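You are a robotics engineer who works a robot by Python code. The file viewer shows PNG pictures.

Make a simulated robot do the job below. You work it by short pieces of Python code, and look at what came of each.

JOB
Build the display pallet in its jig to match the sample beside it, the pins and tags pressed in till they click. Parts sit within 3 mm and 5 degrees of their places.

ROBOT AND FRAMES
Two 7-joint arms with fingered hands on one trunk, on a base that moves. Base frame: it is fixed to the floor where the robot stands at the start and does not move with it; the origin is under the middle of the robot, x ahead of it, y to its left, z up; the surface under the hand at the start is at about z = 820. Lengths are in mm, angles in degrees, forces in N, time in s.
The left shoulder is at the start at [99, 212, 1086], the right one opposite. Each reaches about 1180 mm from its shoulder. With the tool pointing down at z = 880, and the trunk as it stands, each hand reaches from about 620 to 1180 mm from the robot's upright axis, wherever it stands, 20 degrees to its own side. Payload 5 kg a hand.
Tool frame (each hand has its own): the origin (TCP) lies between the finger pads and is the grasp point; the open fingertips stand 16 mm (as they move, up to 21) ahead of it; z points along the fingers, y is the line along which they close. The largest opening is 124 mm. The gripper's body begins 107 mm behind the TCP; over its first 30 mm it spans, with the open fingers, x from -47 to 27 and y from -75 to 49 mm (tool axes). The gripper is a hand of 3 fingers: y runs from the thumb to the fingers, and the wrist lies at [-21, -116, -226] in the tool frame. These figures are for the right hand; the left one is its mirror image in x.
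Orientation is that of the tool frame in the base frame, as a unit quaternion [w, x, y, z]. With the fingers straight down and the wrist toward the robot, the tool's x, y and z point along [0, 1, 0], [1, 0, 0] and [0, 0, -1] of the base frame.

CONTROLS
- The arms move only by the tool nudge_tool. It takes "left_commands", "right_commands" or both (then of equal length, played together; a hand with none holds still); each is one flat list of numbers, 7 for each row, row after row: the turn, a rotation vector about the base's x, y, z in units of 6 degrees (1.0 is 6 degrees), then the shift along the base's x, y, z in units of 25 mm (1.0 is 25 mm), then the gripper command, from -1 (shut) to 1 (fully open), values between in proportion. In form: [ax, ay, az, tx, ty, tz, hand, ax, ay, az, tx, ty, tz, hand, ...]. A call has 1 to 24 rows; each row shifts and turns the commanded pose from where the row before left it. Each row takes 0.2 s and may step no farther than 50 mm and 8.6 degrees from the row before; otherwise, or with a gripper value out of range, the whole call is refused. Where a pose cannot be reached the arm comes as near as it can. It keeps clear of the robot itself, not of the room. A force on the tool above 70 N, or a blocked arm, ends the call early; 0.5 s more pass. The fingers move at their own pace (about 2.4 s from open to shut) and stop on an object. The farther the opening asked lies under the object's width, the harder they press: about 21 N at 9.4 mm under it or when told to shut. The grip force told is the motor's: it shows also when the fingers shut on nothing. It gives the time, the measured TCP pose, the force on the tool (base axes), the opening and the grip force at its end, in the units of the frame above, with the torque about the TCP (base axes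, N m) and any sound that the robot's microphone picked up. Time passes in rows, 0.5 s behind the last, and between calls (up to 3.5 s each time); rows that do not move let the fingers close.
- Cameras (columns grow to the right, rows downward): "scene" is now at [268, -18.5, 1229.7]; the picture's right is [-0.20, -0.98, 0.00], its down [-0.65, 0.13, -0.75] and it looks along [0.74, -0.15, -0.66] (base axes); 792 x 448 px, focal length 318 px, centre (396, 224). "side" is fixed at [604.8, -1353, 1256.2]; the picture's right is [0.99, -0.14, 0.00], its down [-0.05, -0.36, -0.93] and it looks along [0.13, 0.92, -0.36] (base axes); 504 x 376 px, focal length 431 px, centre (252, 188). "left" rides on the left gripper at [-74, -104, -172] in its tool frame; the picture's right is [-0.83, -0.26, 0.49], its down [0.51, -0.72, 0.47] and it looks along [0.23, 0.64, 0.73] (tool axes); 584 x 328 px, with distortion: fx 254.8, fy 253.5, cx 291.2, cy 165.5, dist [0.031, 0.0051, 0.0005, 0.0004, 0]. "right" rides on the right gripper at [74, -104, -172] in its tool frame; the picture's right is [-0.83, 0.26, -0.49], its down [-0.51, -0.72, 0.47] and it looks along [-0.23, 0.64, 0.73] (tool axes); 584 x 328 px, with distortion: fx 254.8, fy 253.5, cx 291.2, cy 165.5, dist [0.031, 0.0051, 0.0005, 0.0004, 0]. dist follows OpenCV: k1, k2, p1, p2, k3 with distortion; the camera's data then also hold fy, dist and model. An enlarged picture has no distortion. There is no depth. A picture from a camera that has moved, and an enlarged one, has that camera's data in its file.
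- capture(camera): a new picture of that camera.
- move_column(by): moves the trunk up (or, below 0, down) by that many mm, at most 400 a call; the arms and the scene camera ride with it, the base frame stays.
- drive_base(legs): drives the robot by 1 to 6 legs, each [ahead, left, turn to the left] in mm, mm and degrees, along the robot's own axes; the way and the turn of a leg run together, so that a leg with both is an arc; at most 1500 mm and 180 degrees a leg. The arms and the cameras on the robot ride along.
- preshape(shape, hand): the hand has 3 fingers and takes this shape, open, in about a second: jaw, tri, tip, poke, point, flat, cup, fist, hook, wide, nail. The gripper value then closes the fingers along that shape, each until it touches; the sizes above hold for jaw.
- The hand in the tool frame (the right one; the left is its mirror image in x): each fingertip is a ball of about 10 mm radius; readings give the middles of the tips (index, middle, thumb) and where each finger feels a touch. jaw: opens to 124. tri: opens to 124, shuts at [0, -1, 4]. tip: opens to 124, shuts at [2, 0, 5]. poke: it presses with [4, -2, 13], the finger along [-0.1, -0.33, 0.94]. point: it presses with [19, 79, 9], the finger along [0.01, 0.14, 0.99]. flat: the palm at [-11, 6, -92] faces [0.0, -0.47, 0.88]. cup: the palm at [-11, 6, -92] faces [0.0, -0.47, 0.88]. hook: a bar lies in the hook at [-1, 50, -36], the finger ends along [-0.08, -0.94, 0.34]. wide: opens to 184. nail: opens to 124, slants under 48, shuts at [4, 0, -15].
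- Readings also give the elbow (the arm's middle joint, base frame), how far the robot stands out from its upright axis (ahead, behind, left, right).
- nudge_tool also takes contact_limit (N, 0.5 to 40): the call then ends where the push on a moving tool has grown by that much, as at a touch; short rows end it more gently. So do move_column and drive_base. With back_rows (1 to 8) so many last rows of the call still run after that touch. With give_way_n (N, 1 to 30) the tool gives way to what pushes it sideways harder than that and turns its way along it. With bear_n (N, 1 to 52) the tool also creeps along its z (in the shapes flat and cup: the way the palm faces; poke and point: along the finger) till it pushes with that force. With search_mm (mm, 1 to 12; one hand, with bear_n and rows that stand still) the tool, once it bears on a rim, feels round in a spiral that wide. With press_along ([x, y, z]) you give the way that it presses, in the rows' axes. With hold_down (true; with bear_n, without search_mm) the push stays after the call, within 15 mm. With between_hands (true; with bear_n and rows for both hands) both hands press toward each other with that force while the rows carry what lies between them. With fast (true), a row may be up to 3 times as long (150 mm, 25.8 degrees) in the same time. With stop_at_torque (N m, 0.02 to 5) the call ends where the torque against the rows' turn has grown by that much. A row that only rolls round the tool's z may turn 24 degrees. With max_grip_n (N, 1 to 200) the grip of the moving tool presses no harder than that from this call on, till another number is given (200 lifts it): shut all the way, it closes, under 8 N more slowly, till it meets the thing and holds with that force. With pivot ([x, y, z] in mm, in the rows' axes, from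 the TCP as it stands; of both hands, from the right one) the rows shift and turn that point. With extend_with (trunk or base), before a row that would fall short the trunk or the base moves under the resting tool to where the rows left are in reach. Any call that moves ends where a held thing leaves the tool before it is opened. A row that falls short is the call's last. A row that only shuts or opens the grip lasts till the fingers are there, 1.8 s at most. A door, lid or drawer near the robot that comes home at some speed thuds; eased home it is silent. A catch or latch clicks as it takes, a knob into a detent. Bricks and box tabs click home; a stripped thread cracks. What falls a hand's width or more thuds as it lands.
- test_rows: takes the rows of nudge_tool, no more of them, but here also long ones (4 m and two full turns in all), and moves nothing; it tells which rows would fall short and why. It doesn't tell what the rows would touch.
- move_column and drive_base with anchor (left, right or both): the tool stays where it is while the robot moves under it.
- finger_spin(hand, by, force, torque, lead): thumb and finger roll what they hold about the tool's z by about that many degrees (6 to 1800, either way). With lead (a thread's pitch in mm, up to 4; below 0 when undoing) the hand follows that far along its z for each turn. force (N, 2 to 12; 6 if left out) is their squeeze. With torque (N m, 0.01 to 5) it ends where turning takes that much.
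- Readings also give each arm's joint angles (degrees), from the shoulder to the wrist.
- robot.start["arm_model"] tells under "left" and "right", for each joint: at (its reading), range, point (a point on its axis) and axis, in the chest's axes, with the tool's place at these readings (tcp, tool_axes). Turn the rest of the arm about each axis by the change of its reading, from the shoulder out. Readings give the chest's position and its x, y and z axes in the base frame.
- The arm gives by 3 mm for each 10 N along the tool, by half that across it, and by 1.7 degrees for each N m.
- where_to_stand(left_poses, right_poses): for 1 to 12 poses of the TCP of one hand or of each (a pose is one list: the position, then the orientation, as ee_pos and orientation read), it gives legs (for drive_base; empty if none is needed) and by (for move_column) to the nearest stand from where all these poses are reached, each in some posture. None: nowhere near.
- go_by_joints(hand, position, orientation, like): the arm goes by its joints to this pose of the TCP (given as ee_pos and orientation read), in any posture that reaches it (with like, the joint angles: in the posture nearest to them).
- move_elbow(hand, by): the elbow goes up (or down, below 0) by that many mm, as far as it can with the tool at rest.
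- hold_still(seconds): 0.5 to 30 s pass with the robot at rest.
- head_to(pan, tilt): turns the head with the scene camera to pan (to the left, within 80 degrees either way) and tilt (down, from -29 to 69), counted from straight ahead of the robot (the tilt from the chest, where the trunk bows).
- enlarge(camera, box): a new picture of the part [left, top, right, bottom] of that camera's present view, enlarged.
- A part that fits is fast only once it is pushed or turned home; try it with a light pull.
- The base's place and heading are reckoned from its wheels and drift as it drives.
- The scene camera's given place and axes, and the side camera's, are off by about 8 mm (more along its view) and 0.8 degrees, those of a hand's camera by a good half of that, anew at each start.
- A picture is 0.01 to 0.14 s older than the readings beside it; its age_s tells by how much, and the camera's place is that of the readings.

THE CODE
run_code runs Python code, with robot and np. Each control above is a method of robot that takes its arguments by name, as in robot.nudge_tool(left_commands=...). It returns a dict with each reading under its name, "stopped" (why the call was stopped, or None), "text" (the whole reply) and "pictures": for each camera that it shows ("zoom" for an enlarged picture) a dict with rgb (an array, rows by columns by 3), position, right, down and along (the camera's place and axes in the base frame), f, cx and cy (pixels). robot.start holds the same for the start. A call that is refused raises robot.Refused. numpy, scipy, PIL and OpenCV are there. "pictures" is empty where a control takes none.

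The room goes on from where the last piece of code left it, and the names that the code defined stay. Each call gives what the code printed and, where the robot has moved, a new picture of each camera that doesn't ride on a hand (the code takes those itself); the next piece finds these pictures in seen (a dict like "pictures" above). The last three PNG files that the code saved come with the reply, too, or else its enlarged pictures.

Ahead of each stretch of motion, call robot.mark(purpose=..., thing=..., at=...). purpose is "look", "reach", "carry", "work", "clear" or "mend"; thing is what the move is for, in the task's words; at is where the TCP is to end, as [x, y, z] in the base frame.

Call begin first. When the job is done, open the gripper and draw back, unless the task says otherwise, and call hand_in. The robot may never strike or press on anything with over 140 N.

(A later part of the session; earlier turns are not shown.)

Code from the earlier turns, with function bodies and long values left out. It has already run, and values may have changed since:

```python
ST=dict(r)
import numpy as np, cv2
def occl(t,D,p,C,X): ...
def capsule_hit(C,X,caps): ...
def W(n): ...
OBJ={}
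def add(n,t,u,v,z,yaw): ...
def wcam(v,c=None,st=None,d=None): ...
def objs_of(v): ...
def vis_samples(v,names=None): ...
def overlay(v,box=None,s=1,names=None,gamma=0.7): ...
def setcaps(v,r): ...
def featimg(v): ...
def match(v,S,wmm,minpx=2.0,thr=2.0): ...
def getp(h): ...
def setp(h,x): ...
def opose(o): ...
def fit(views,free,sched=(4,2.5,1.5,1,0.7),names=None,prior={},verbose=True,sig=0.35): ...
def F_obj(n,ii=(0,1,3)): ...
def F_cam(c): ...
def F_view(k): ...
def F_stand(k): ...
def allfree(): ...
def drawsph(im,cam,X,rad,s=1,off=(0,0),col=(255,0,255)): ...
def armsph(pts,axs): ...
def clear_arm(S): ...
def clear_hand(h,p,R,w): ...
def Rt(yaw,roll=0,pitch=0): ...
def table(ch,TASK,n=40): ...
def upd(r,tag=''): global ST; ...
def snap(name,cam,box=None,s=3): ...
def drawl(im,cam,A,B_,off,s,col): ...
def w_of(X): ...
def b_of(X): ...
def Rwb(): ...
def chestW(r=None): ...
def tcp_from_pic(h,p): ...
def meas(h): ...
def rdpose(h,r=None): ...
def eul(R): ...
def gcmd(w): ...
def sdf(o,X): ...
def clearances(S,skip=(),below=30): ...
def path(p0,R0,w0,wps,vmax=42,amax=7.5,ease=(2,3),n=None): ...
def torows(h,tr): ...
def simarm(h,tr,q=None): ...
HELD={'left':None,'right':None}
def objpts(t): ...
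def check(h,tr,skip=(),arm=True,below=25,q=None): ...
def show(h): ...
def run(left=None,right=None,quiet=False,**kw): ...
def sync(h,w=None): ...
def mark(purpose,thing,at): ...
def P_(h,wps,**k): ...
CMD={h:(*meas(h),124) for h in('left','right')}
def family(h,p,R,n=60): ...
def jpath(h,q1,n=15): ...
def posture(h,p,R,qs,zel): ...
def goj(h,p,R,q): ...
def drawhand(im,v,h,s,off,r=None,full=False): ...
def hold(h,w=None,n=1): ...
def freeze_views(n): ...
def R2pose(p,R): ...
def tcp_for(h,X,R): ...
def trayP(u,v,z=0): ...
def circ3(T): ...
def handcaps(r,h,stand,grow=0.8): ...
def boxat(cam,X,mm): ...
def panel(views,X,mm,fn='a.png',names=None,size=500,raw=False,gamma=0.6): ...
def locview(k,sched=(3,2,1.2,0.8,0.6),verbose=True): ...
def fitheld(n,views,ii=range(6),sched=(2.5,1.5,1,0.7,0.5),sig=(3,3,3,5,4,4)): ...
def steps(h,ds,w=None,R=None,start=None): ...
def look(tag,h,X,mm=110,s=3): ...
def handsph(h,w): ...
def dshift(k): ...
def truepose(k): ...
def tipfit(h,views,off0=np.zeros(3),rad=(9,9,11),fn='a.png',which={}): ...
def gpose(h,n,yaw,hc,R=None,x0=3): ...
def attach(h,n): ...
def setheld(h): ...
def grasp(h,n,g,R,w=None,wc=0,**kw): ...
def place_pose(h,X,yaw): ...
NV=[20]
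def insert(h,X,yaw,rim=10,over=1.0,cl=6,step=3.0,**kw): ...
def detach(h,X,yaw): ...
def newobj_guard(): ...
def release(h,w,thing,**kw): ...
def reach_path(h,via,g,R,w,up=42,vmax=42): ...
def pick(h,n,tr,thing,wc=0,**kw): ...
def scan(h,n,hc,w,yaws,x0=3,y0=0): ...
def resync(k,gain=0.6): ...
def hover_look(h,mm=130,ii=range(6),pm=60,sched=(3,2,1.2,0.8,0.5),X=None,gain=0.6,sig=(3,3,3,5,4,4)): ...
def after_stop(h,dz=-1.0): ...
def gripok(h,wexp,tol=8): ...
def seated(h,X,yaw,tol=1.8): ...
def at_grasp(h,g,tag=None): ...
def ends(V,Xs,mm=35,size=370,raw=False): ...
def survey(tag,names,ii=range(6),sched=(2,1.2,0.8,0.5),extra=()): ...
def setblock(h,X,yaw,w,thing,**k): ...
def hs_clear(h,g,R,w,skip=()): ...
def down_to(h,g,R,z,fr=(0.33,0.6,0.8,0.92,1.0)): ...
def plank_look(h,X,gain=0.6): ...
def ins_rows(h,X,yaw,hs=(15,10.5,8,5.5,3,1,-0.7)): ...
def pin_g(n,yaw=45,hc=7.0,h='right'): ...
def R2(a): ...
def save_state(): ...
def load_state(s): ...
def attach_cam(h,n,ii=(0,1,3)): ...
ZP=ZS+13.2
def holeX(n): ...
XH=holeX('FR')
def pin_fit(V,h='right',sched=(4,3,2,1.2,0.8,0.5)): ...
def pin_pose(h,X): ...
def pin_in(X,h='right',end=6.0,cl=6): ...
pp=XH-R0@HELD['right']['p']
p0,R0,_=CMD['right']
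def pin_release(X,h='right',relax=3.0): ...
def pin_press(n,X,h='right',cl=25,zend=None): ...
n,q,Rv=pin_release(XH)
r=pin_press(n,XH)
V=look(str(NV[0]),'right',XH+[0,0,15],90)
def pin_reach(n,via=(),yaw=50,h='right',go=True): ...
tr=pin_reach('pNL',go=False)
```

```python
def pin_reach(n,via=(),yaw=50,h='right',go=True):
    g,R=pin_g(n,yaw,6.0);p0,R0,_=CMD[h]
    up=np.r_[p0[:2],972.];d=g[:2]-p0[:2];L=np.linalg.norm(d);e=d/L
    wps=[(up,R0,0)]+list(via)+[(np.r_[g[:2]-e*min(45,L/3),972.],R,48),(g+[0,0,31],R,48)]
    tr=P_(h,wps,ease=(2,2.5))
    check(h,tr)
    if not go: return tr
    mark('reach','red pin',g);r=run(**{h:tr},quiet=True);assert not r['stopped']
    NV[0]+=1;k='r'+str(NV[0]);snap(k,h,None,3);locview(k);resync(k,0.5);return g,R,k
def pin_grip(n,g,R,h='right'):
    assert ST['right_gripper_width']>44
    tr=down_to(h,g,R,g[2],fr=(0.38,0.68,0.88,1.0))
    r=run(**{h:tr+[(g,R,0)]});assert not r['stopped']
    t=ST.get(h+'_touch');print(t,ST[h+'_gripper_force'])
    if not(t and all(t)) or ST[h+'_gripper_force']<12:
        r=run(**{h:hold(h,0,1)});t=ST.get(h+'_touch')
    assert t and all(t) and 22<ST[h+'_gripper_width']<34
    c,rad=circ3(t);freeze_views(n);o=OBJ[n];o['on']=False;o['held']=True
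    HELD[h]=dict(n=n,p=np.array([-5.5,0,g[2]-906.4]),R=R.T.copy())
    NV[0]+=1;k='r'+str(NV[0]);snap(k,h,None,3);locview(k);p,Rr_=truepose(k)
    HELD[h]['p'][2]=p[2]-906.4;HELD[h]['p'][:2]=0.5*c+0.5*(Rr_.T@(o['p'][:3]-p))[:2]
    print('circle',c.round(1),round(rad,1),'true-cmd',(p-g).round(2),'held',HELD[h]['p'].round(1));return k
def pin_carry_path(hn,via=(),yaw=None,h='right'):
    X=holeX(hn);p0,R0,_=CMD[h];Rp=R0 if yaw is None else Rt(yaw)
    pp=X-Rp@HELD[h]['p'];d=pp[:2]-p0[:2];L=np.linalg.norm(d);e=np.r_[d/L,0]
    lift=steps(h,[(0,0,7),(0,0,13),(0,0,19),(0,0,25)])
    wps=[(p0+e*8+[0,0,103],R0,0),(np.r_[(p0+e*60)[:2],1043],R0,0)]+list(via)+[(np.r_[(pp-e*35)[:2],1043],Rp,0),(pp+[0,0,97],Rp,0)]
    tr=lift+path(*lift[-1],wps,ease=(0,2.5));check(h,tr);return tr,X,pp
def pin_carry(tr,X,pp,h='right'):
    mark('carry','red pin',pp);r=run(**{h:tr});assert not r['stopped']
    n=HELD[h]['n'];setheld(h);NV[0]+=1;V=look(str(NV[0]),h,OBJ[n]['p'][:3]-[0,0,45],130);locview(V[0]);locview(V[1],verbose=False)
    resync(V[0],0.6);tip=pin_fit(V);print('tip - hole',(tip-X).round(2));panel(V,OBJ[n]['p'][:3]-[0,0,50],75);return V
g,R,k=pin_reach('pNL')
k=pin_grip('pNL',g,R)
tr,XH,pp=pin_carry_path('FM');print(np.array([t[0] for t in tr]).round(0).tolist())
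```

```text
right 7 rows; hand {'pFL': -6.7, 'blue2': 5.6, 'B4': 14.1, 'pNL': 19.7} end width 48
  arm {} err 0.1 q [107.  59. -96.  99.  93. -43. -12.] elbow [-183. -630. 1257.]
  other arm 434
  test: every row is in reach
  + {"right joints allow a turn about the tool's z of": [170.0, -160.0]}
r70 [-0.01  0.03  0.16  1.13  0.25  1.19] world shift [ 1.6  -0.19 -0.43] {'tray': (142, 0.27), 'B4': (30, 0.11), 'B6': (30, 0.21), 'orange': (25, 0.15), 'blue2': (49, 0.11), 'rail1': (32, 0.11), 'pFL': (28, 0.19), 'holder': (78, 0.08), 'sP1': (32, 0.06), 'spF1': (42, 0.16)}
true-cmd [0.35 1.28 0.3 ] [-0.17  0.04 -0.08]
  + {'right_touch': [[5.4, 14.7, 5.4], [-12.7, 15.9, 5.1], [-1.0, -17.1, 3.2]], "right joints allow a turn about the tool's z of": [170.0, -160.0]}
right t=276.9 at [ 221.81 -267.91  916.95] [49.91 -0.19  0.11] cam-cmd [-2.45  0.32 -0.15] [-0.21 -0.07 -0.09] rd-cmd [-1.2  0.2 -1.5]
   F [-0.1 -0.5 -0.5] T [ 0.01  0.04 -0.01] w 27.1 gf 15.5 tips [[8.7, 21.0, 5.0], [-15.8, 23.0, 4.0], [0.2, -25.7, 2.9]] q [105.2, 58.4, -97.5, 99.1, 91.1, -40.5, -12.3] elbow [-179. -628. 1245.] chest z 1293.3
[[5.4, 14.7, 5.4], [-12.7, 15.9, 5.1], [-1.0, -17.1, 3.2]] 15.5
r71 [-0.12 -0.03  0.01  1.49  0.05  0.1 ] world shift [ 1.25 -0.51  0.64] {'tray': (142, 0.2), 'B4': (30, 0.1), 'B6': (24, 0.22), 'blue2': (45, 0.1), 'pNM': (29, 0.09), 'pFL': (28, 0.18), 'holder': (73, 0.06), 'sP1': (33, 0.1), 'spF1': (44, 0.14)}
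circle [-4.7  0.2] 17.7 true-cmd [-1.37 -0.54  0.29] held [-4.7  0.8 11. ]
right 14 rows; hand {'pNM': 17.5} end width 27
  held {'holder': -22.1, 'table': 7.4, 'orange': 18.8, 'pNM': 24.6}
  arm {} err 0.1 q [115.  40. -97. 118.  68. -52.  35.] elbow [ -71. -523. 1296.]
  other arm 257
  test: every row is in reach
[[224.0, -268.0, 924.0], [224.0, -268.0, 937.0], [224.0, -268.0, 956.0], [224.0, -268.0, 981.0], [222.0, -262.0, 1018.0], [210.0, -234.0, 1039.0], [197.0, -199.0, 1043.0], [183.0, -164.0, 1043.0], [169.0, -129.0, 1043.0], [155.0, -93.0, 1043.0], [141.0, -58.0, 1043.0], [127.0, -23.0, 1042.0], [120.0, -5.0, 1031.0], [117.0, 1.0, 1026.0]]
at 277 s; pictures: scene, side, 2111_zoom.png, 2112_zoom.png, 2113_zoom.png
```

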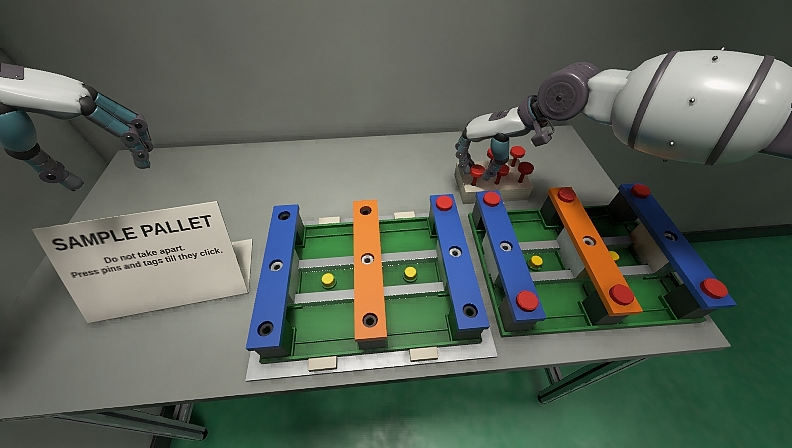

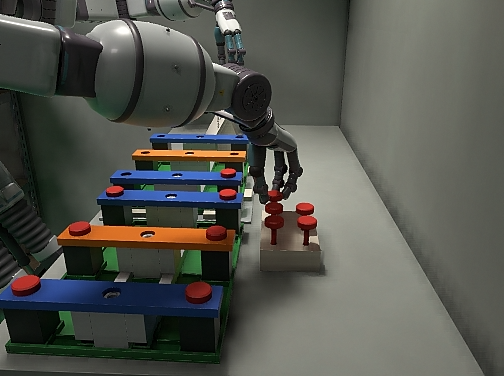

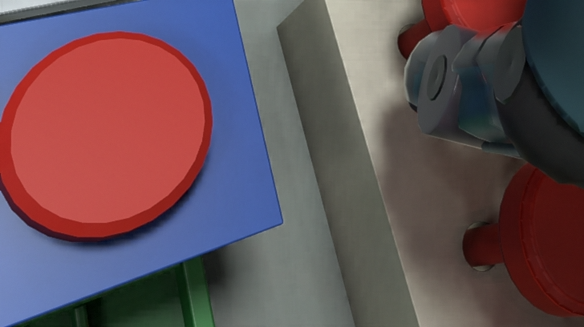

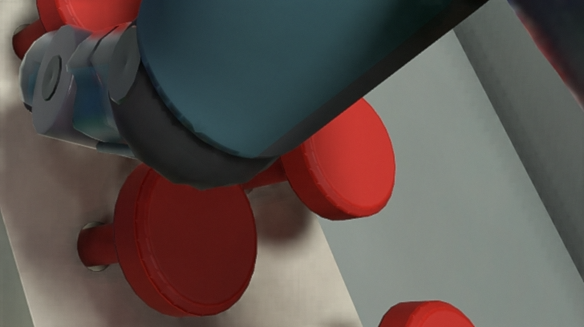

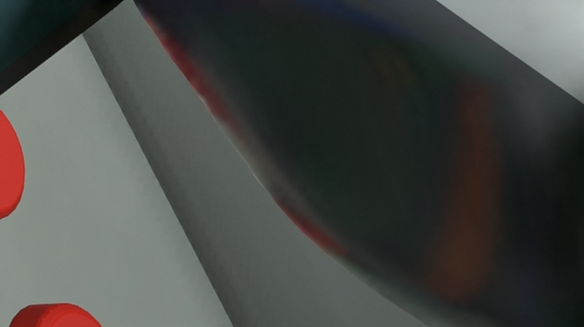

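```python
V=pin_carry(tr,XH,pp)
```

```text
+ {'right_touch': [[5.3, 14.1, 4.9], [-14.1, 15.8, 5.4], [-1.7, -17.8, 3.4]], "right joints allow a turn about the tool's z of": [140.0, -200.0]}
right t=280.1 at [ 116.32    0.39 1024.75] [50.3  -0.04 -0.05] cam-cmd [-0.97 -0.49 -1.45] [ 0.01 -0.06  0.3 ] rd-cmd [ 1.  -1.2 -3.3]
   F [-0.4 -0.5 -0.5] T [-0.02  0.01  0.  ] w 26.6 gf 20.7 tips [[8.0, 19.9, 5.0], [-15.8, 23.0, 4.0], [0.6, -25.4, 2.9]] q [114.0, 40.4, -96.4, 117.8, 67.9, -52.5, 34.9] elbow [ -73. -525. 1293.] chest z 1293.1
r72 [-0.16  0.03 -0.03  1.09 -0.77  0.09] world shift [0.99 0.34 0.84] {'tray': (246, 0.22), 'B2': (32, 0.25), 'G1': (26, 0.19), 'blue1': (160, 0.12), 'orange': (129, 0.18), 'rail1': (38, 0.17), 'rail2': (36, 0.24), 'tag1': (52, 0.17)}
true-cmd [ 0.02 -0.7  -0.73] [-0.13 -0.04  0.23]
obj pNL 122.46(0.16) -2.29(0.19) 1014.27(0.18) 0.67(0.22) 0.49(0.23)
{'r72': (27, 27, 0.1), 'sc72': (35, 35, 0.12), 'sd72': (50, 50, 0.07)}
in hand [-5.52  1.42 11.21] axis in tool [-0.016 -0.005 -1.   ] head [ 122.46   -2.29 1014.27] tip [121.75  -1.32 931.28]
tip - hole [ 0.41  0.21 13.08]
at 280 s; pictures: scene, side, a.png
```

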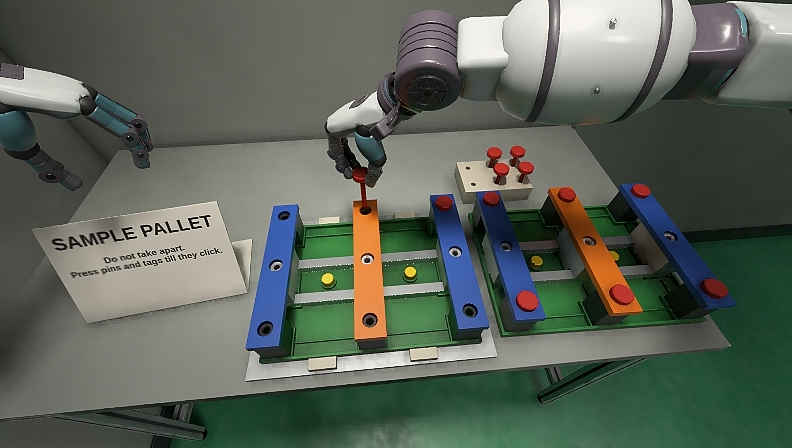

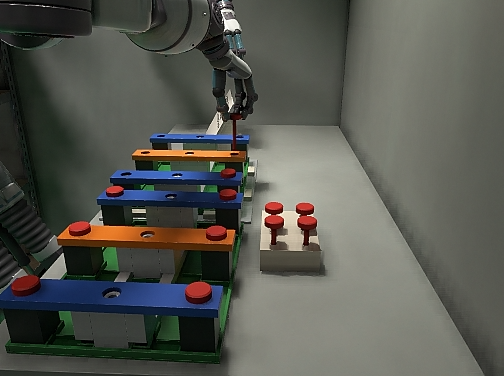

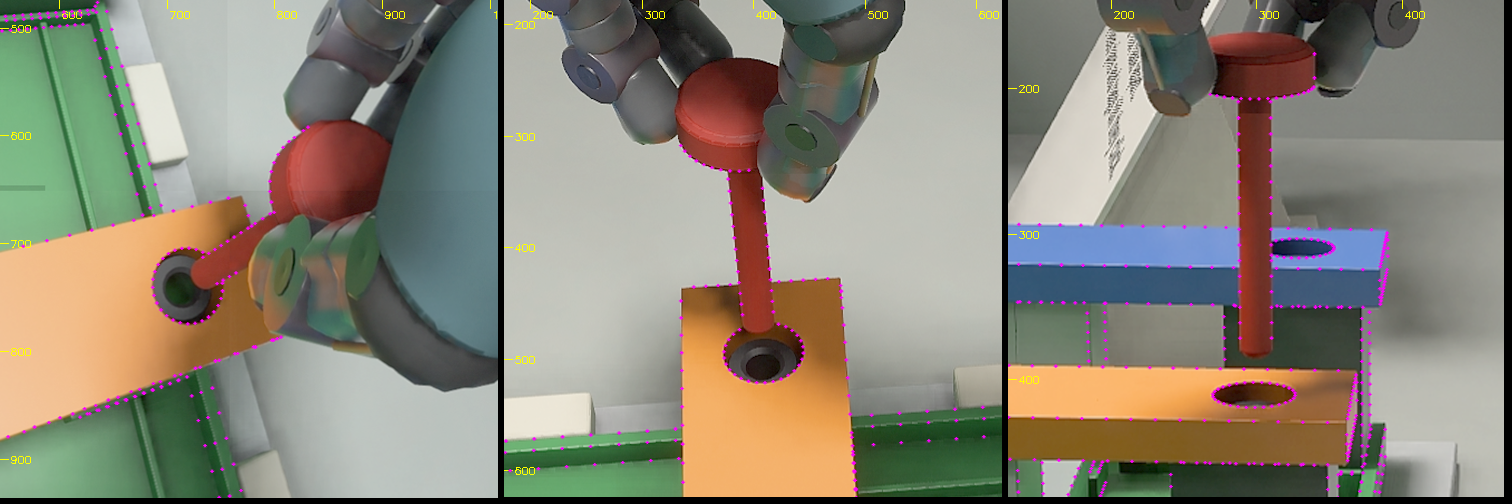

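```python
def pin_in(X,h='right',cl=18):
    pp,Rp=pin_pose(h,X);z0=CMD[h][0][2]-pp[2]
    hs=[min(z0-6,88),82,77,72,66,58,50,44]+list(np.linspace(40,7,13))
    mark('work','red pin',pp+[0,0,10])
    r=run(**{h:[(pp+[0,0,d],Rp,0) for d in hs]},contact_limit=cl)
    hh=(meas(h)[0][2]+rdpose(h)[0][2]+2.1)/2-pp[2];print('head over seat %.1f'%hh)
    if r['stopped']: after_stop(h,0)
    OBJ[HELD[h]['n']]['p']=np.r_[X[:2],ZP+hh+0.6,0,0,0];return r,hh
def pin_check(n,X,h='right'):
    NV[0]+=1;V=look(str(NV[0]),h,X+[0,0,15],90);locview(V[0]);locview(V[1],verbose=False)
    d=truepose(V[0])[0]-CMD[h][0];print('true-cmd',d.round(2))
    fitheld(n,V,(0,1,2),(3,2,1,0.6));panel(V,X+[0,0,12],50);return V
def pin_home(X):
    r,hh=pin_in(X);assert hh<15,'pin not down'
    n,q,Rv=pin_release(X,relax=0 if r['stopped'] else 3.0)
    assert ST['right_gripper_width']<6 and not ST.get('right_touch')
    r=pin_press(n,X);pin_check(n,X);return r
r=pin_home(XH)
```

```text
+ {'right_touch': [[5.3, 14.1, 5.2], [-14.0, 15.8, 3.9], [-1.8, -16.9, 2.3]], "right joints allow a turn about the tool's z of": [130.0, -200.0]}
right t=285.1 at [113.53   3.29 941.22] [50.36 -1.08  0.11] cam-cmd [-2.56  2.21  4.89] [ 0.03 -0.23  0.22] rd-cmd [-2.   1.5  1.4]
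   F [1.5 1.  8.2] T [ 0.03 -0.09  0.04] w 26.5 gf 21.2 tips [[8.2, 19.8, 4.4], [-16.1, 22.4, 3.8], [-0.3, -24.6, 2.7]] q [107.5, 39.3, -99.7, 116.4, 57.6, -49.4, 37.8] elbow [ -68. -515. 1245.] chest z 1294.9
head over seat 11.2
  + {"right joints allow a turn about the tool's z of": [130.0, -200.0]}
right t=289.6 at [116.79  -0.41 962.48] [50.2   0.02 -0.27] cam-cmd [-0.91  0.03 -0.51] [ 0.22 -0.16  0.06] rd-cmd [-0.4 -0.5 -2.8]
   F [ 0.2 -0.1  0.5] T [-0.   -0.03  0.01] w 0.0 gf 20.5 tips [[7.5, 7.9, 4.5], [-15.6, 5.0, 5.3], [-0.3, -8.2, 2.6]] q [109.5, 40.1, -98.9, 116.8, 61.2, -49.3, 36.5] elbow [ -72. -522. 1259.] chest z 1292.9
  + {"right joints allow a turn about the tool's z of": [130.0, -200.0], 'heard': 'snap'}
right t=292.2 at [116.08   1.11 944.88] [50.47 -0.03 -0.77] cam-cmd [-1.62  1.55  8.9 ] [ 0.58 -0.52  0.33] rd-cmd [-1.8  0.7  8.3]
   F [ 1.3  1.5 22.5] T [ 0.14  0.1  -0.02] w 0.0 gf 20.7 tips [[7.3, 5.6, 4.9], [-14.9, 2.7, 2.9], [-0.1, -4.8, 2.4]] q [108.5, 40.0, -99.9, 116.3, 59.2, -47.7, 37.2] elbow [ -74. -521. 1246.] chest z 1292.9
heard: snap tcp z 944.9 946.4 expected 945.5
r73 [-0.14  0.03  0.09  1.27 -0.36 -1.35] world shift [ 0.25 -0.59  1.78] {'tray': (276, 0.19), 'B2': (32, 0.09), 'G1': (22, 0.34), 'blue1': (156, 0.08), 'orange': (91, 0.15), 'rail1': (38, 0.15), 'rail2': (34, 0.19), 'tag1': (47, 0.2)}
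true-cmd [-1.44  0.48 10.51]
obj pNL 119.92(0.16) -0.62(0.15) 918.69(0.19)
{'r73': (21, 21, 0.04), 'sc73': (25, 25, 0.03), 'sd73': (28, 28, 0.16)}
at 292 s; pictures: scene, side, a.png
```

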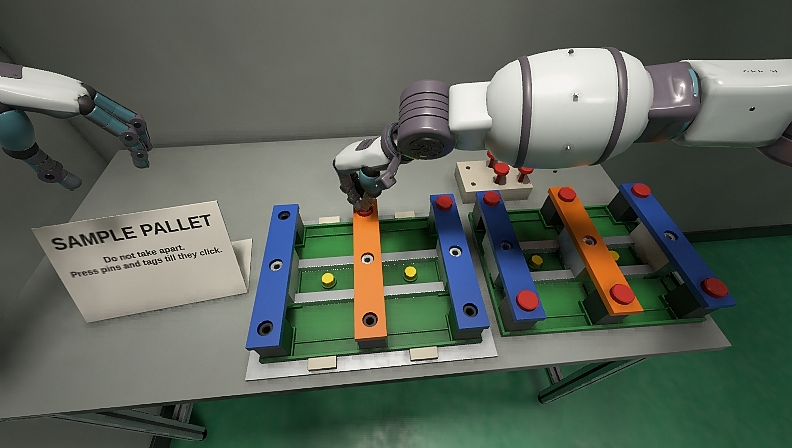

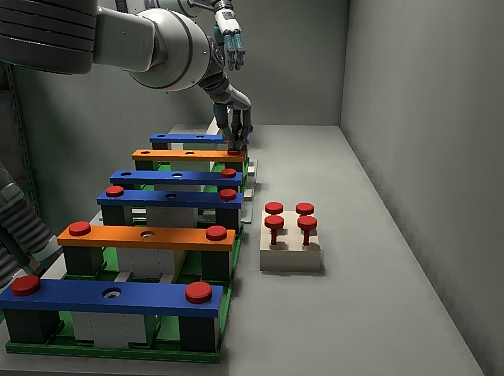

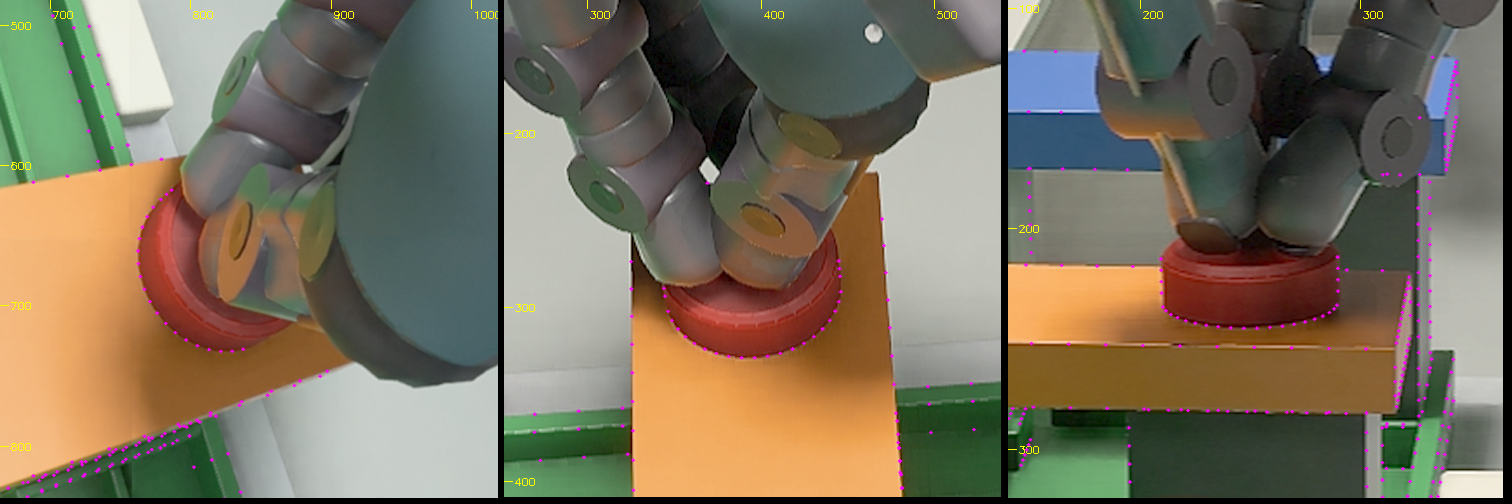

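```python
g,R,k=pin_reach('pFM')
k=pin_grip('pFM',g,R)
tr,XH,pp=pin_carry_path('FL');print(np.array([t[0] for t in tr]).round(0).tolist())
```

```text
right 13 rows; hand {'pNL': -6.9, 'orange': 5.6, 'B6': 14.0, 'pFM': 19.7, 'pNM': 24.0} end width 48
  arm {} err 0.1 q [108.  56. -96.  86. 104. -45. -28.] elbow [-166. -619. 1256.]
  other arm 271
  test: every row is in reach
  + {"right joints allow a turn about the tool's z of": [190.0, -150.0]}
r74 [-0.12 -0.05 -0.05  1.88  0.15  0.59] world shift [ 1.85 -0.55  0.42] {'tray': (107, 0.21), 'blue2': (40, 0.23), 'pNM': (48, 0.09), 'pFR': (24, 0.1), 'holder': (112, 0.08), 'sP1': (45, 0.14), 'spF1': (24, 0.08)}
true-cmd [-0.98 -0.98 -1.24] [ 0.08 -0.07  0.28]
  + {'right_touch': [[4.6, 15.4, 5.2], [-11.9, 16.9, 3.7], [-1.5, -17.4, 3.1]], "right joints allow a turn about the tool's z of": [190.0, -140.0]}
right t=297.5 at [ 284.33 -328.16  916.38] [49.8  -0.05 -0.28] cam-cmd [-0.19 -0.09 -0.59] [ 0.18 -0.22 -0.2 ] rd-cmd [-0.7 -1.2 -1.9]
   F [-0.1  0.1 -0.1] T [-0.01 -0.02 -0.02] w 28.7 gf 20.8 tips [[9.1, 20.6, 6.0], [-16.3, 23.4, 4.9], [0.7, -25.7, 3.7]] q [104.0, 55.9, -95.2, 85.4, 103.5, -43.0, -28.8] elbow [-166. -615. 1238.] chest z 1295.1
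[[4.6, 15.4, 5.2], [-11.9, 16.9, 3.7], [-1.5, -17.4, 3.1]] 20.8
r75 [-0.13 -0.05 -0.01  1.01 -0.51 -0.69] world shift [ 0.44 -0.13  1.25] {'tray': (57, 0.2), 'blue2': (38, 0.1), 'pNM': (48, 0.09), 'pFR': (29, 0.08), 'holder': (108, 0.08), 'sP1': (42, 0.07)}
circle [-5.1  0.2] 18.0 true-cmd [ 0.02 -0.58  0.42] held [-4.3  0.3 11. ]
right 19 rows; hand {'pNM': 14.2, 'pFR': 17.2, 'pNR': 23.4} end width 28
  held {'holder': -21.9, 'table': 7.3, 'blue1': 18.8, 'pFR': 24.5, 'pNM': 24.9}
  arm {} err 0.1 q [116.  19. -98. 107.  65. -54.  48.] elbow [   4. -366. 1312.]
  other arm 102
  test: every row is in reach
[[285.0, -328.0, 924.0], [285.0, -328.0, 937.0], [285.0, -328.0, 956.0], [285.0, -328.0, 981.0], [282.0, -320.0, 1021.0], [271.0, -286.0, 1041.0], [258.0, -247.0, 1043.0], [245.0, -208.0, 1043.0], [231.0, -169.0, 1043.0], [218.0, -130.0, 1043.0], [205.0, -91.0, 1043.0], [192.0, -52.0, 1043.0], [179.0, -12.0, 1043.0], [166.0, 27.0, 1043.0], [153.0, 66.0, 1043.0], [140.0, 105.0, 1043.0], [127.0, 144.0, 1042.0], [120.0, 165.0, 1031.0], [118.0, 171.0, 1026.0]]
at 297 s; pictures: scene, side, 2223_zoom.png, 2224_zoom.png, 2225_zoom.png
```

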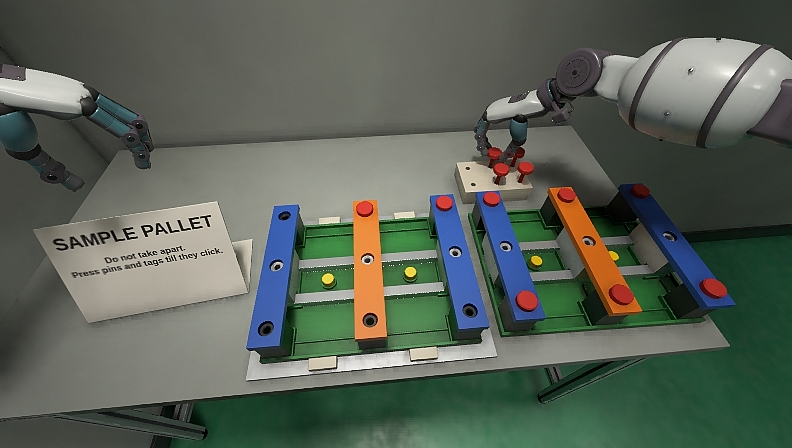

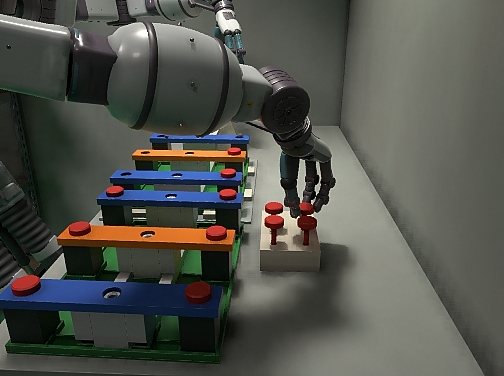

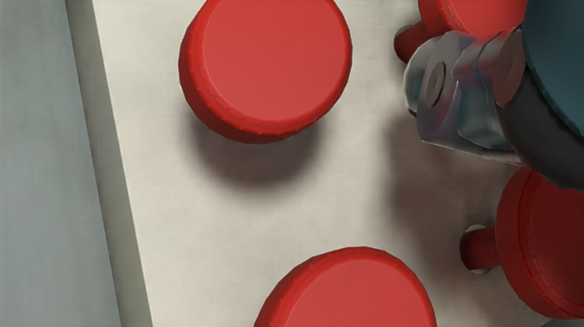

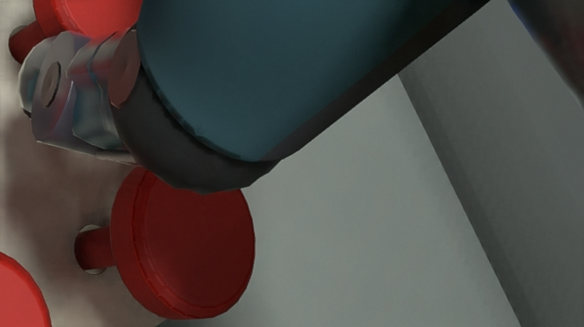

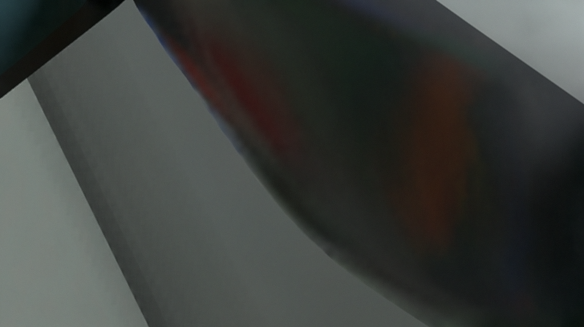

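```python
V=pin_carry(tr,XH,pp)
```

```text
+ {'right_touch': [[5.7, 14.3, 4.9], [-12.1, 15.6, 3.6], [-1.9, -17.6, 2.7]], "right joints allow a turn about the tool's z of": [140.0, -200.0]}
right t=301.8 at [ 114.33  173.01 1028.12] [49.8  -0.06 -0.07] cam-cmd [-3.56  1.52  1.93] [ 0.02 -0.09 -0.2 ] rd-cmd [-2.1  0.1  1. ]
   F [ 0.3  0.6 -0.8] T [-0.02 -0.04  0.  ] w 25.5 gf 21.3 tips [[9.4, 20.3, 5.3], [-15.3, 21.7, 5.5], [0.7, -25.0, 3.0]] q [116.9, 19.5, -98.2, 107.7, 64.1, -54.7, 48.6] elbow [   4. -366. 1309.] chest z 1291.2
r76 [ 0.24  0.16  0.1   1.18  1.3  -1.47] world shift [-0.03 -2.04  1.04] {'tray': (74, 0.19), 'blue1': (128, 0.13)}
true-cmd [-3.03  0.11  3.49] [ 0.26 -0.28 -0.22]
obj pFM 119.19(0.18) 170.10(0.21) 1017.58(0.20) -1.02(0.24) 0.08(0.23)
{'r76': (24, 24, 0.14), 'sc76': (32, 32, 0.12), 'sd76': (48, 48, 0.09)}
in hand [-4.27  1.56 12.12] axis in tool [ 0.01   0.021 -1.   ] head [ 119.19  170.1  1017.58] tip [119.07 168.62 934.59]
tip - hole [-2.37 -0.32 16.39]
at 302 s; pictures: scene, side, a.png
```

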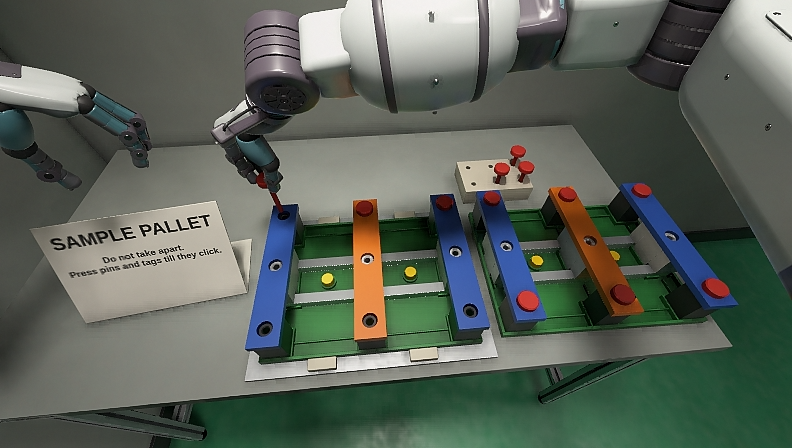

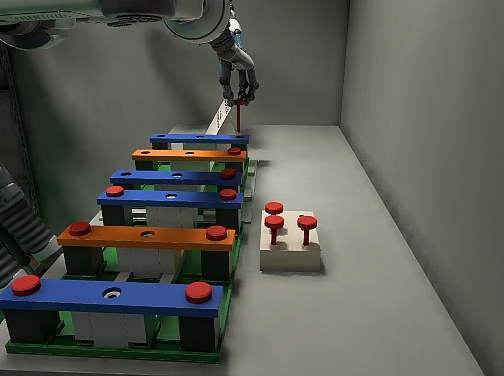

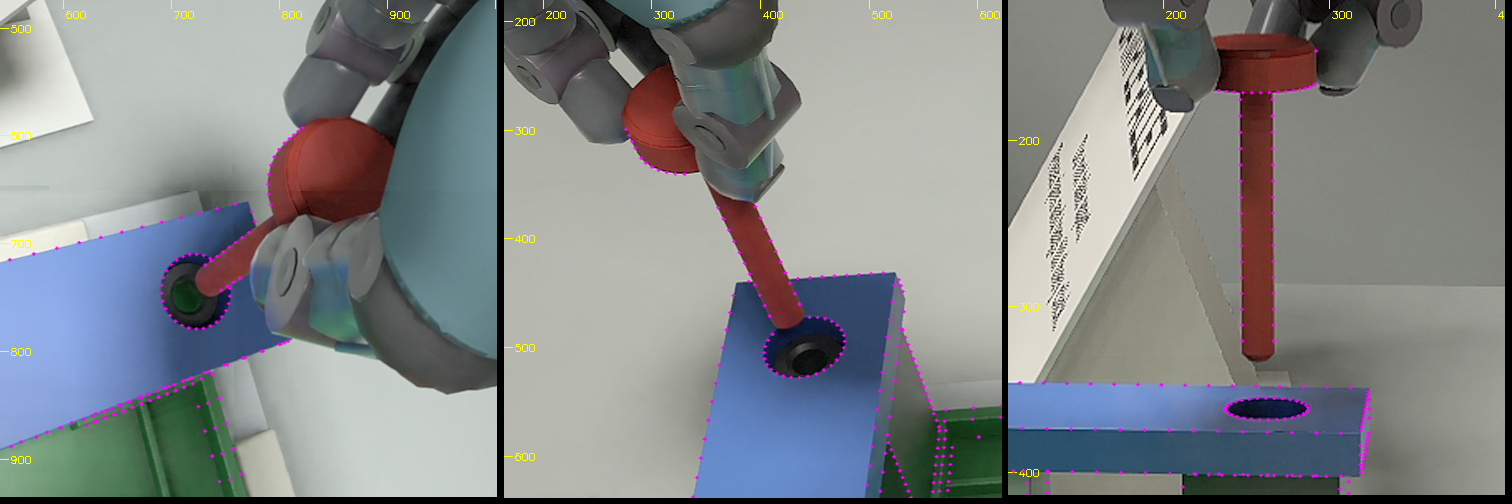

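```python
resync(V[0],0.45)
pp,Rp=pin_pose('right',XH);check('right',[(pp+[0,0,d],Rp,0) for d in(80,50,20,8)])
r=pin_home(XH)
```

```text
true-cmd [-1.21  0.05  1.4 ] [ 0.1  -0.11 -0.09]
right 4 rows; hand {'blue1': 4.4, 'B2': 16.4} end width 25
  held {'B2': -19.0, 'blue1': -6.6, 'tray': 13.5}
  arm {} err 0.0 q [ 110.   19. -102.  106.   55.  -50.   51.] elbow [   4. -367. 1253.]
  other arm 103
  test: every row is in reach
  + {'right_touch': [[5.7, 14.7, 4.9], [-12.2, 15.8, 4.0], [-1.2, -18.1, 3.0]], "right joints allow a turn about the tool's z of": [120.0, -190.0]}
right t=306.9 at [117.03 172.22 938.01] [49.89  0.48 -0.87] cam-cmd [-0.05  1.99  0.69] [-0.3   0.16  0.08] rd-cmd [ 0.3  1.2 -0.8]
   F [-2.6  0.6  7.3] T [-0.02  0.05  0.  ] w 25.8 gf 20.4 tips [[9.4, 20.3, 5.3], [-15.3, 21.7, 5.5], [0.7, -25.0, 3.0]] q [109.9, 19.2, -102.2, 105.6, 54.8, -49.9, 51.0] elbow [   4. -365. 1252.] chest z 1294.1
head over seat 8.0
  + {"right joints allow a turn about the tool's z of": [120.0, -190.0]}
right t=311.3 at [119.14 171.01 956.07] [49.83 -0.13  0.01] cam-cmd [ 1.35  0.95 -3.71] [-0.09 -0.1   0.01] rd-cmd [ 2.8 -0.8 -5.7]
   F [ 0.  -0.2 -1.4] T [ 0.03 -0.    0.  ] w 0.0 gf 8.4 tips [[8.9, 7.1, 4.9], [-15.0, 4.3, 4.0], [0.1, -7.4, 3.1]] q [111.5, 19.1, -101.4, 105.8, 57.3, -51.7, 49.7] elbow [   6. -360. 1266.] chest z 1293.8
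  + {"right joints allow a turn about the tool's z of": [110.0, -190.0], 'heard': 'snap', 'stopped in row 10 (right hand)': "the force on the tool changed by as much as was asked; the commanded pose now lies on the row's line, as far along as the tool got"}
STOPPED stopped in row 10 (right hand): the force on the tool changed by as much as was asked; the commanded pose now lies on the row's line, as far along as the tool got
right t=313.9 at [119.71 169.93 945.86] [49.79 -0.09  0.04] cam-cmd [ 1.92 -0.13 10.77] [-0.09 -0.04 -0.03] rd-cmd [ 1.8 -1.3  7.6]
   F [0.2 0.6 2.8] T [ 0.01  0.   -0.02] w 0.0 gf 20.6 tips [[10.7, 5.7, 3.2], [-15.9, 1.4, 3.9], [0.2, -5.3, 1.4]] q [110.6, 18.8, -101.9, 105.4, 56.4, -51.2, 50.1] elbow [   4. -362. 1263.] chest z 1293.8
heard: snap tcp z 945.9 944.8 expected 945.5
r77 [ 0.1  -0.08  0.25  1.01  0.43  0.48] world shift [ 1.06 -0.56 -0.06] {'tray': (75, 0.21), 'blue1': (88, 0.15), 'pFM': (23, 0.08)}
true-cmd [ 2.7  -0.21  0.37]
obj pFM 121.17(0.15) 169.07(0.15) 918.46(0.18)
{'r77': (23, 23, 0.05), 'sc77': (28, 28, 0.06), 'sd77': (28, 28, 0.05)}
at 314 s; pictures: scene, side, a.png
```

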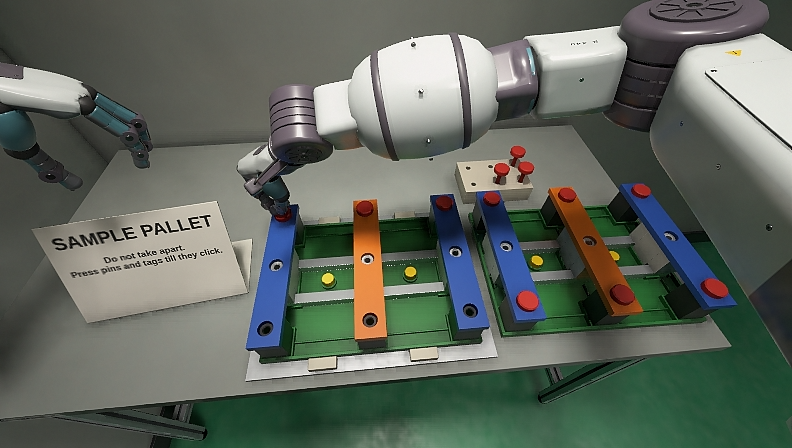

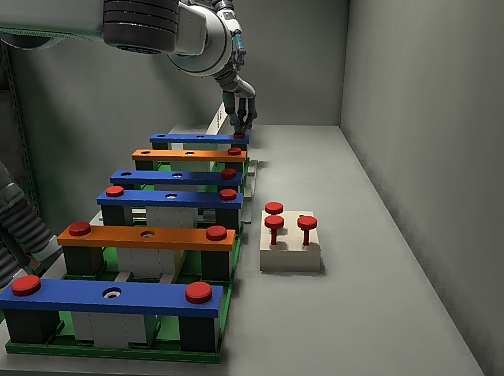

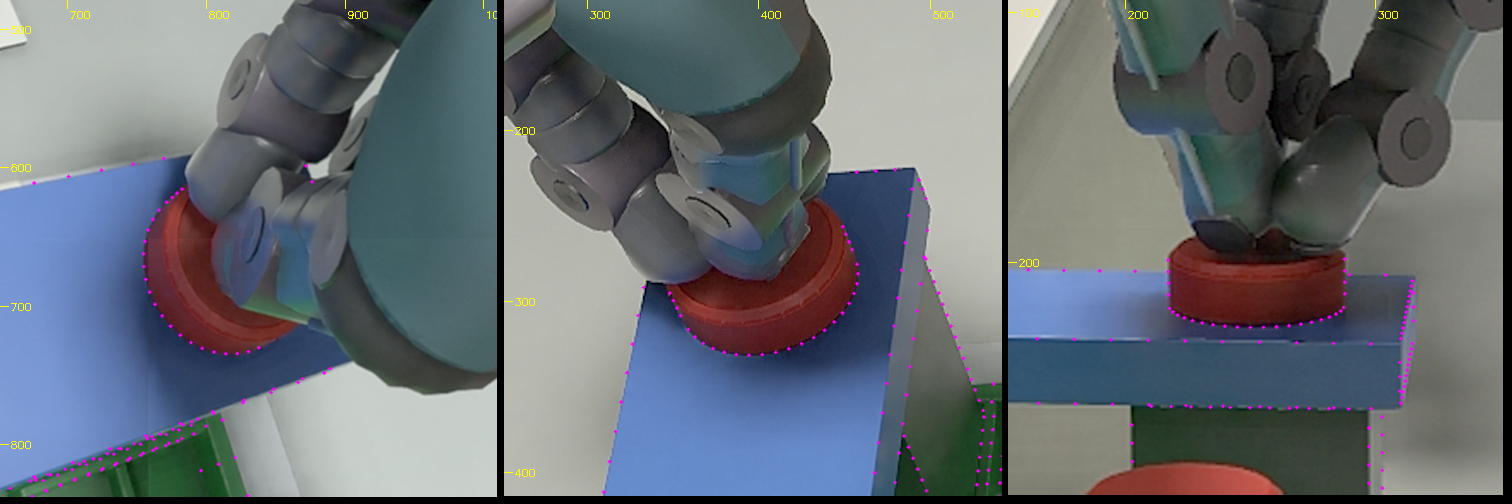

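```python
resync('r77',0.6)
g,R,k=pin_reach('pNM')
k=pin_grip('pNM',g,R)
for yaw in(50,70,90):
    print('--- yaw',yaw);tr,XH,pp=pin_carry_path('NL',yaw=yaw);print(len(tr))
    ex=tr[::2]+[tr[-1]]+[(pp+[0,0,d],tr[-1][1],0) for d in(60,30,5)]
    check('right',ex)
```

```text
true-cmd [ 2.7  -0.21  0.37] [ 0.14  0.07 -0.13]
right 16 rows; hand {'pFM': 3.0, 'blue1': 15.3, 'pNM': 19.7, 'B2': 23.6} end width 48
  arm {} err 0.1 q [ 113.   62. -103.   97.  102.  -41.  -22.] elbow [-206. -648. 1277.]
  other arm 111
  test: every row is in reach
  + {"right joints allow a turn about the tool's z of": [170.0, -160.0]}
r78 [-0.15  0.02 -0.02  0.39 -0.15 -0.29] world shift [ 0.15 -0.09  0.48] {'tray': (155, 0.24), 'B4': (30, 0.13), 'blue2': (47, 0.15), 'pFL': (28, 0.29), 'holder': (121, 0.07), 'sP1': (54, 0.07), 'spF1': (48, 0.17)}
true-cmd [ 0.36 -0.26 -0.75] [-0.31  0.03  0.33]
  + {'right_touch': [[5.6, 14.1, 5.5], [-14.0, 15.2, 4.5], [-2.3, -17.3, 4.6]], "right joints allow a turn about the tool's z of": [180.0, -160.0]}
right t=319.9 at [ 223.13 -326.79  914.88] [50.33 -0.12  0.21] cam-cmd [-1.34  1.48 -2.12] [-0.24  0.05  0.33] rd-cmd [-1.   1.1 -4.1]
   F [0.5 0.2 0.1] T [-0.01  0.03 -0.04] w 28.5 gf 21.2 tips [[9.0, 20.4, 5.9], [-15.7, 23.8, 4.4], [-0.1, -25.3, 2.7]] q [109.2, 61.5, -103.3, 96.1, 100.6, -38.9, -23.4] elbow [-200. -644. 1261.] chest z 1295.6
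[[5.6, 14.1, 5.5], [-14.0, 15.2, 4.5], [-2.3, -17.3, 4.6]] 21.2
r79 [-0.07  0.06 -0.05  1.02 -0.13 -0.04] world shift [ 0.81 -0.24  0.6 ] {'tray': (106, 0.21), 'B4': (30, 0.14), 'blue2': (43, 0.13), 'pNR': (21, 0.08), 'pFL': (26, 0.3), 'holder': (112, 0.07), 'sP1': (52, 0.05), 'spF1': (28, 0.1)}
circle [-5.   0.1] 17.6 true-cmd [-0.39  0.91 -1.49] held [-4.9 -0.2  9.1]
--- yaw 50
right 21 rows; hand {'pNR': 17.3} end width 28
  held {'holder': -21.6, 'table': 9.2, 'blue1': 18.7, 'pNR': 23.7}
  arm {} err 0.1 q [117.  14. -99. 135.  50. -72.  79.] elbow [  12. -324. 1315.]
  other arm 183
  test: every row is in reach
21
right 15 rows; hand {'blue1': -1.3, 'B1': 11.4, 'pNR': 17.3} end width 28
  held {'holder': -21.3, 'B1': -19.3, 'blue1': -6.5, 'table': 9.2, 'tray': 10.5, 'pNR': 23.7}
  arm {} err 0.1 q [ 110.   13. -108.  132.   38.  -69.   82.] elbow [  13. -317. 1256.]
  other arm 183
  test: every row is in reach
--- yaw 70
right 21 rows; hand {'pNR': 17.3} end width 28
  held {'holder': -21.6, 'table': 9.2, 'blue1': 18.7, 'pNR': 23.7}
  arm {} err 0.1 q [117.  18. -99. 133.  58. -57.  55.] elbow [   5. -358. 1315.]
  other arm 184
  test: every row is in reach
21
right 15 rows; hand {'blue1': -1.3, 'B1': 11.4, 'pNR': 17.3} end width 28
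  held {'holder': -21.3, 'B1': -19.5, 'blue1': -6.5, 'table': 9.2, 'tray': 10.5, 'pNR': 23.7}
  arm {} err 0.1 q [ 109.   18. -106.  130.   45.  -55.   57.] elbow [   5. -353. 1250.]
  other arm 184
  test: every row is in reach
--- yaw 90
right 21 rows; hand {'pNR': 17.3} end width 28
  held {'holder': -21.6, 'table': 9.2, 'blue1': 18.7, 'pNR': 23.7}
  arm {} err 0.1 q [ 118.   20. -100.  129.   73.  -46.   26.] elbow [   0. -372. 1324.]
  other arm 193
  test: every row is in reach
21
right 15 rows; hand {'blue1': -1.3, 'B1': 11.4, 'pNR': 17.3} end width 28
  held {'holder': -21.3, 'B1': -20.3, 'blue1': -6.5, 'table': 9.2, 'tray': 10.5, 'pNR': 23.7}
  arm {} err 0.1 q [ 111.   19. -106.  126.   62.  -43.   27.] elbow [   3. -365. 1261.]
  other arm 193
  test: every row is in reach
at 320 s; pictures: scene, side, 2336_zoom.png, 2337_zoom.png, 2338_zoom.png
```

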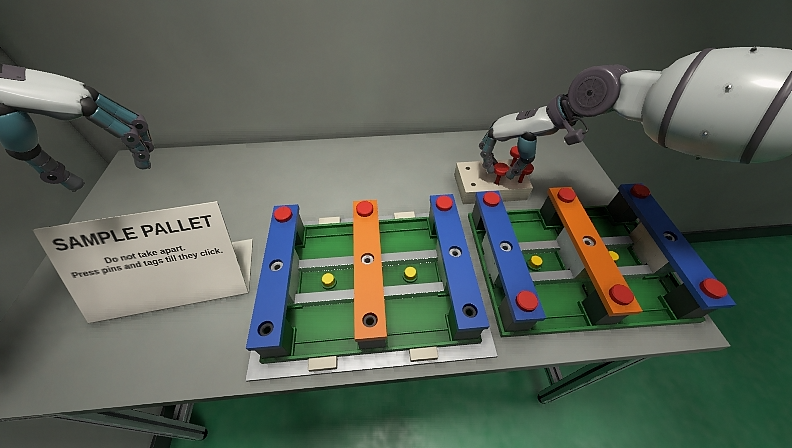

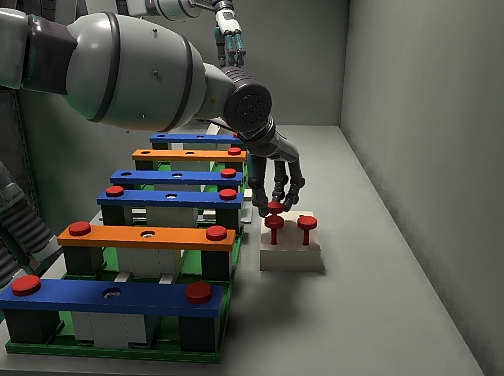

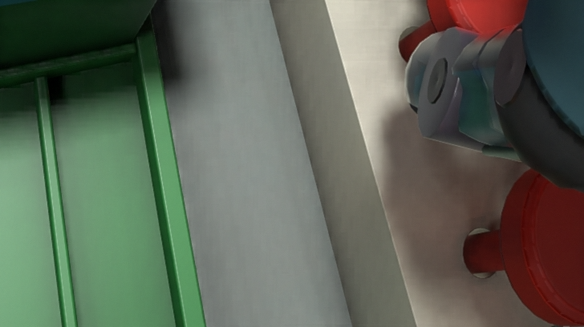

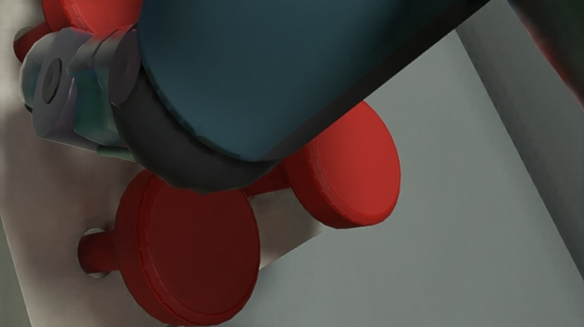

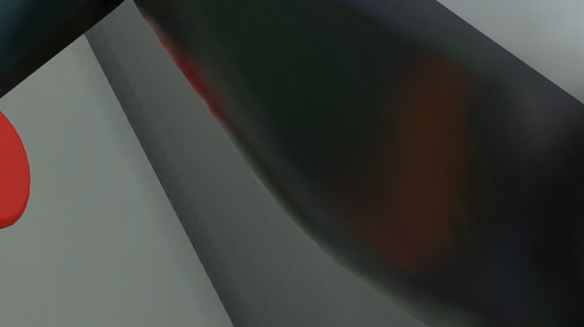

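```python
tr,XH,pp=pin_carry_path('NL',yaw=85)
V=pin_carry(tr,XH,pp)
```

```text
right 21 rows; hand {'pNR': 17.3} end width 28
  held {'holder': -21.6, 'table': 9.2, 'blue1': 18.7, 'pNR': 23.7}
  arm {} err 0.1 q [ 118.   20. -100.  130.   69.  -48.   34.] elbow [   1. -370. 1322.]
  other arm 190
  test: every row is in reach
  + {'right_touch': [[5.1, 14.4, 5.6], [-14.2, 16.3, 4.0], [-1.7, -17.2, 2.8]], "right joints allow a turn about the tool's z of": [130.0, -200.0]}
right t=324.6 at [-124.84  169.31 1022.96] [85.15 -0.1   0.26] cam-cmd [-1.46 -0.09 -1.34] [-0.27 -0.08  0.15] rd-cmd [-1.8  0.1 -4.3]
   F [-0.2  0.3 -0.4] T [0.03 0.02 0.  ] w 26.8 gf 21.0 tips [[9.0, 20.4, 5.9], [-15.7, 23.8, 4.4], [-0.1, -25.3, 2.7]] q [117.8, 19.9, -99.8, 130.2, 68.5, -48.4, 33.8] elbow [   4. -372. 1316.] chest z 1293.8
r80 [ 0.05  0.25  0.02 -0.41  2.07 -0.97] world shift [ 0.3  -2.26 -0.46] {'tray': (132, 0.14), 'B1': (52, 0.13), 'G1': (45, 0.28), 'blue1': (164, 0.14), 'pFM': (28, 0.1)}
true-cmd [-0.51 -2.02 -1.32] [-0.11 -0.24  0.05]
obj pNM -117.06(0.17) 168.70(0.33) 1014.80(0.31) -0.49(0.29) 0.88(0.34)
{'r80': (20, 24, 0.27), 'sc80': (10, 10, 0.18), 'sd80': (48, 48, 0.16)}
in hand [-6.66  1.91  8.22] axis in tool [-0.011  0.015 -1.   ] head [-117.06  168.7  1014.8 ] tip [-117.7   167.39  931.81]
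tip - hole [ 0.78 -1.41 13.61]
at 325 s; pictures: scene, side, a.png
```

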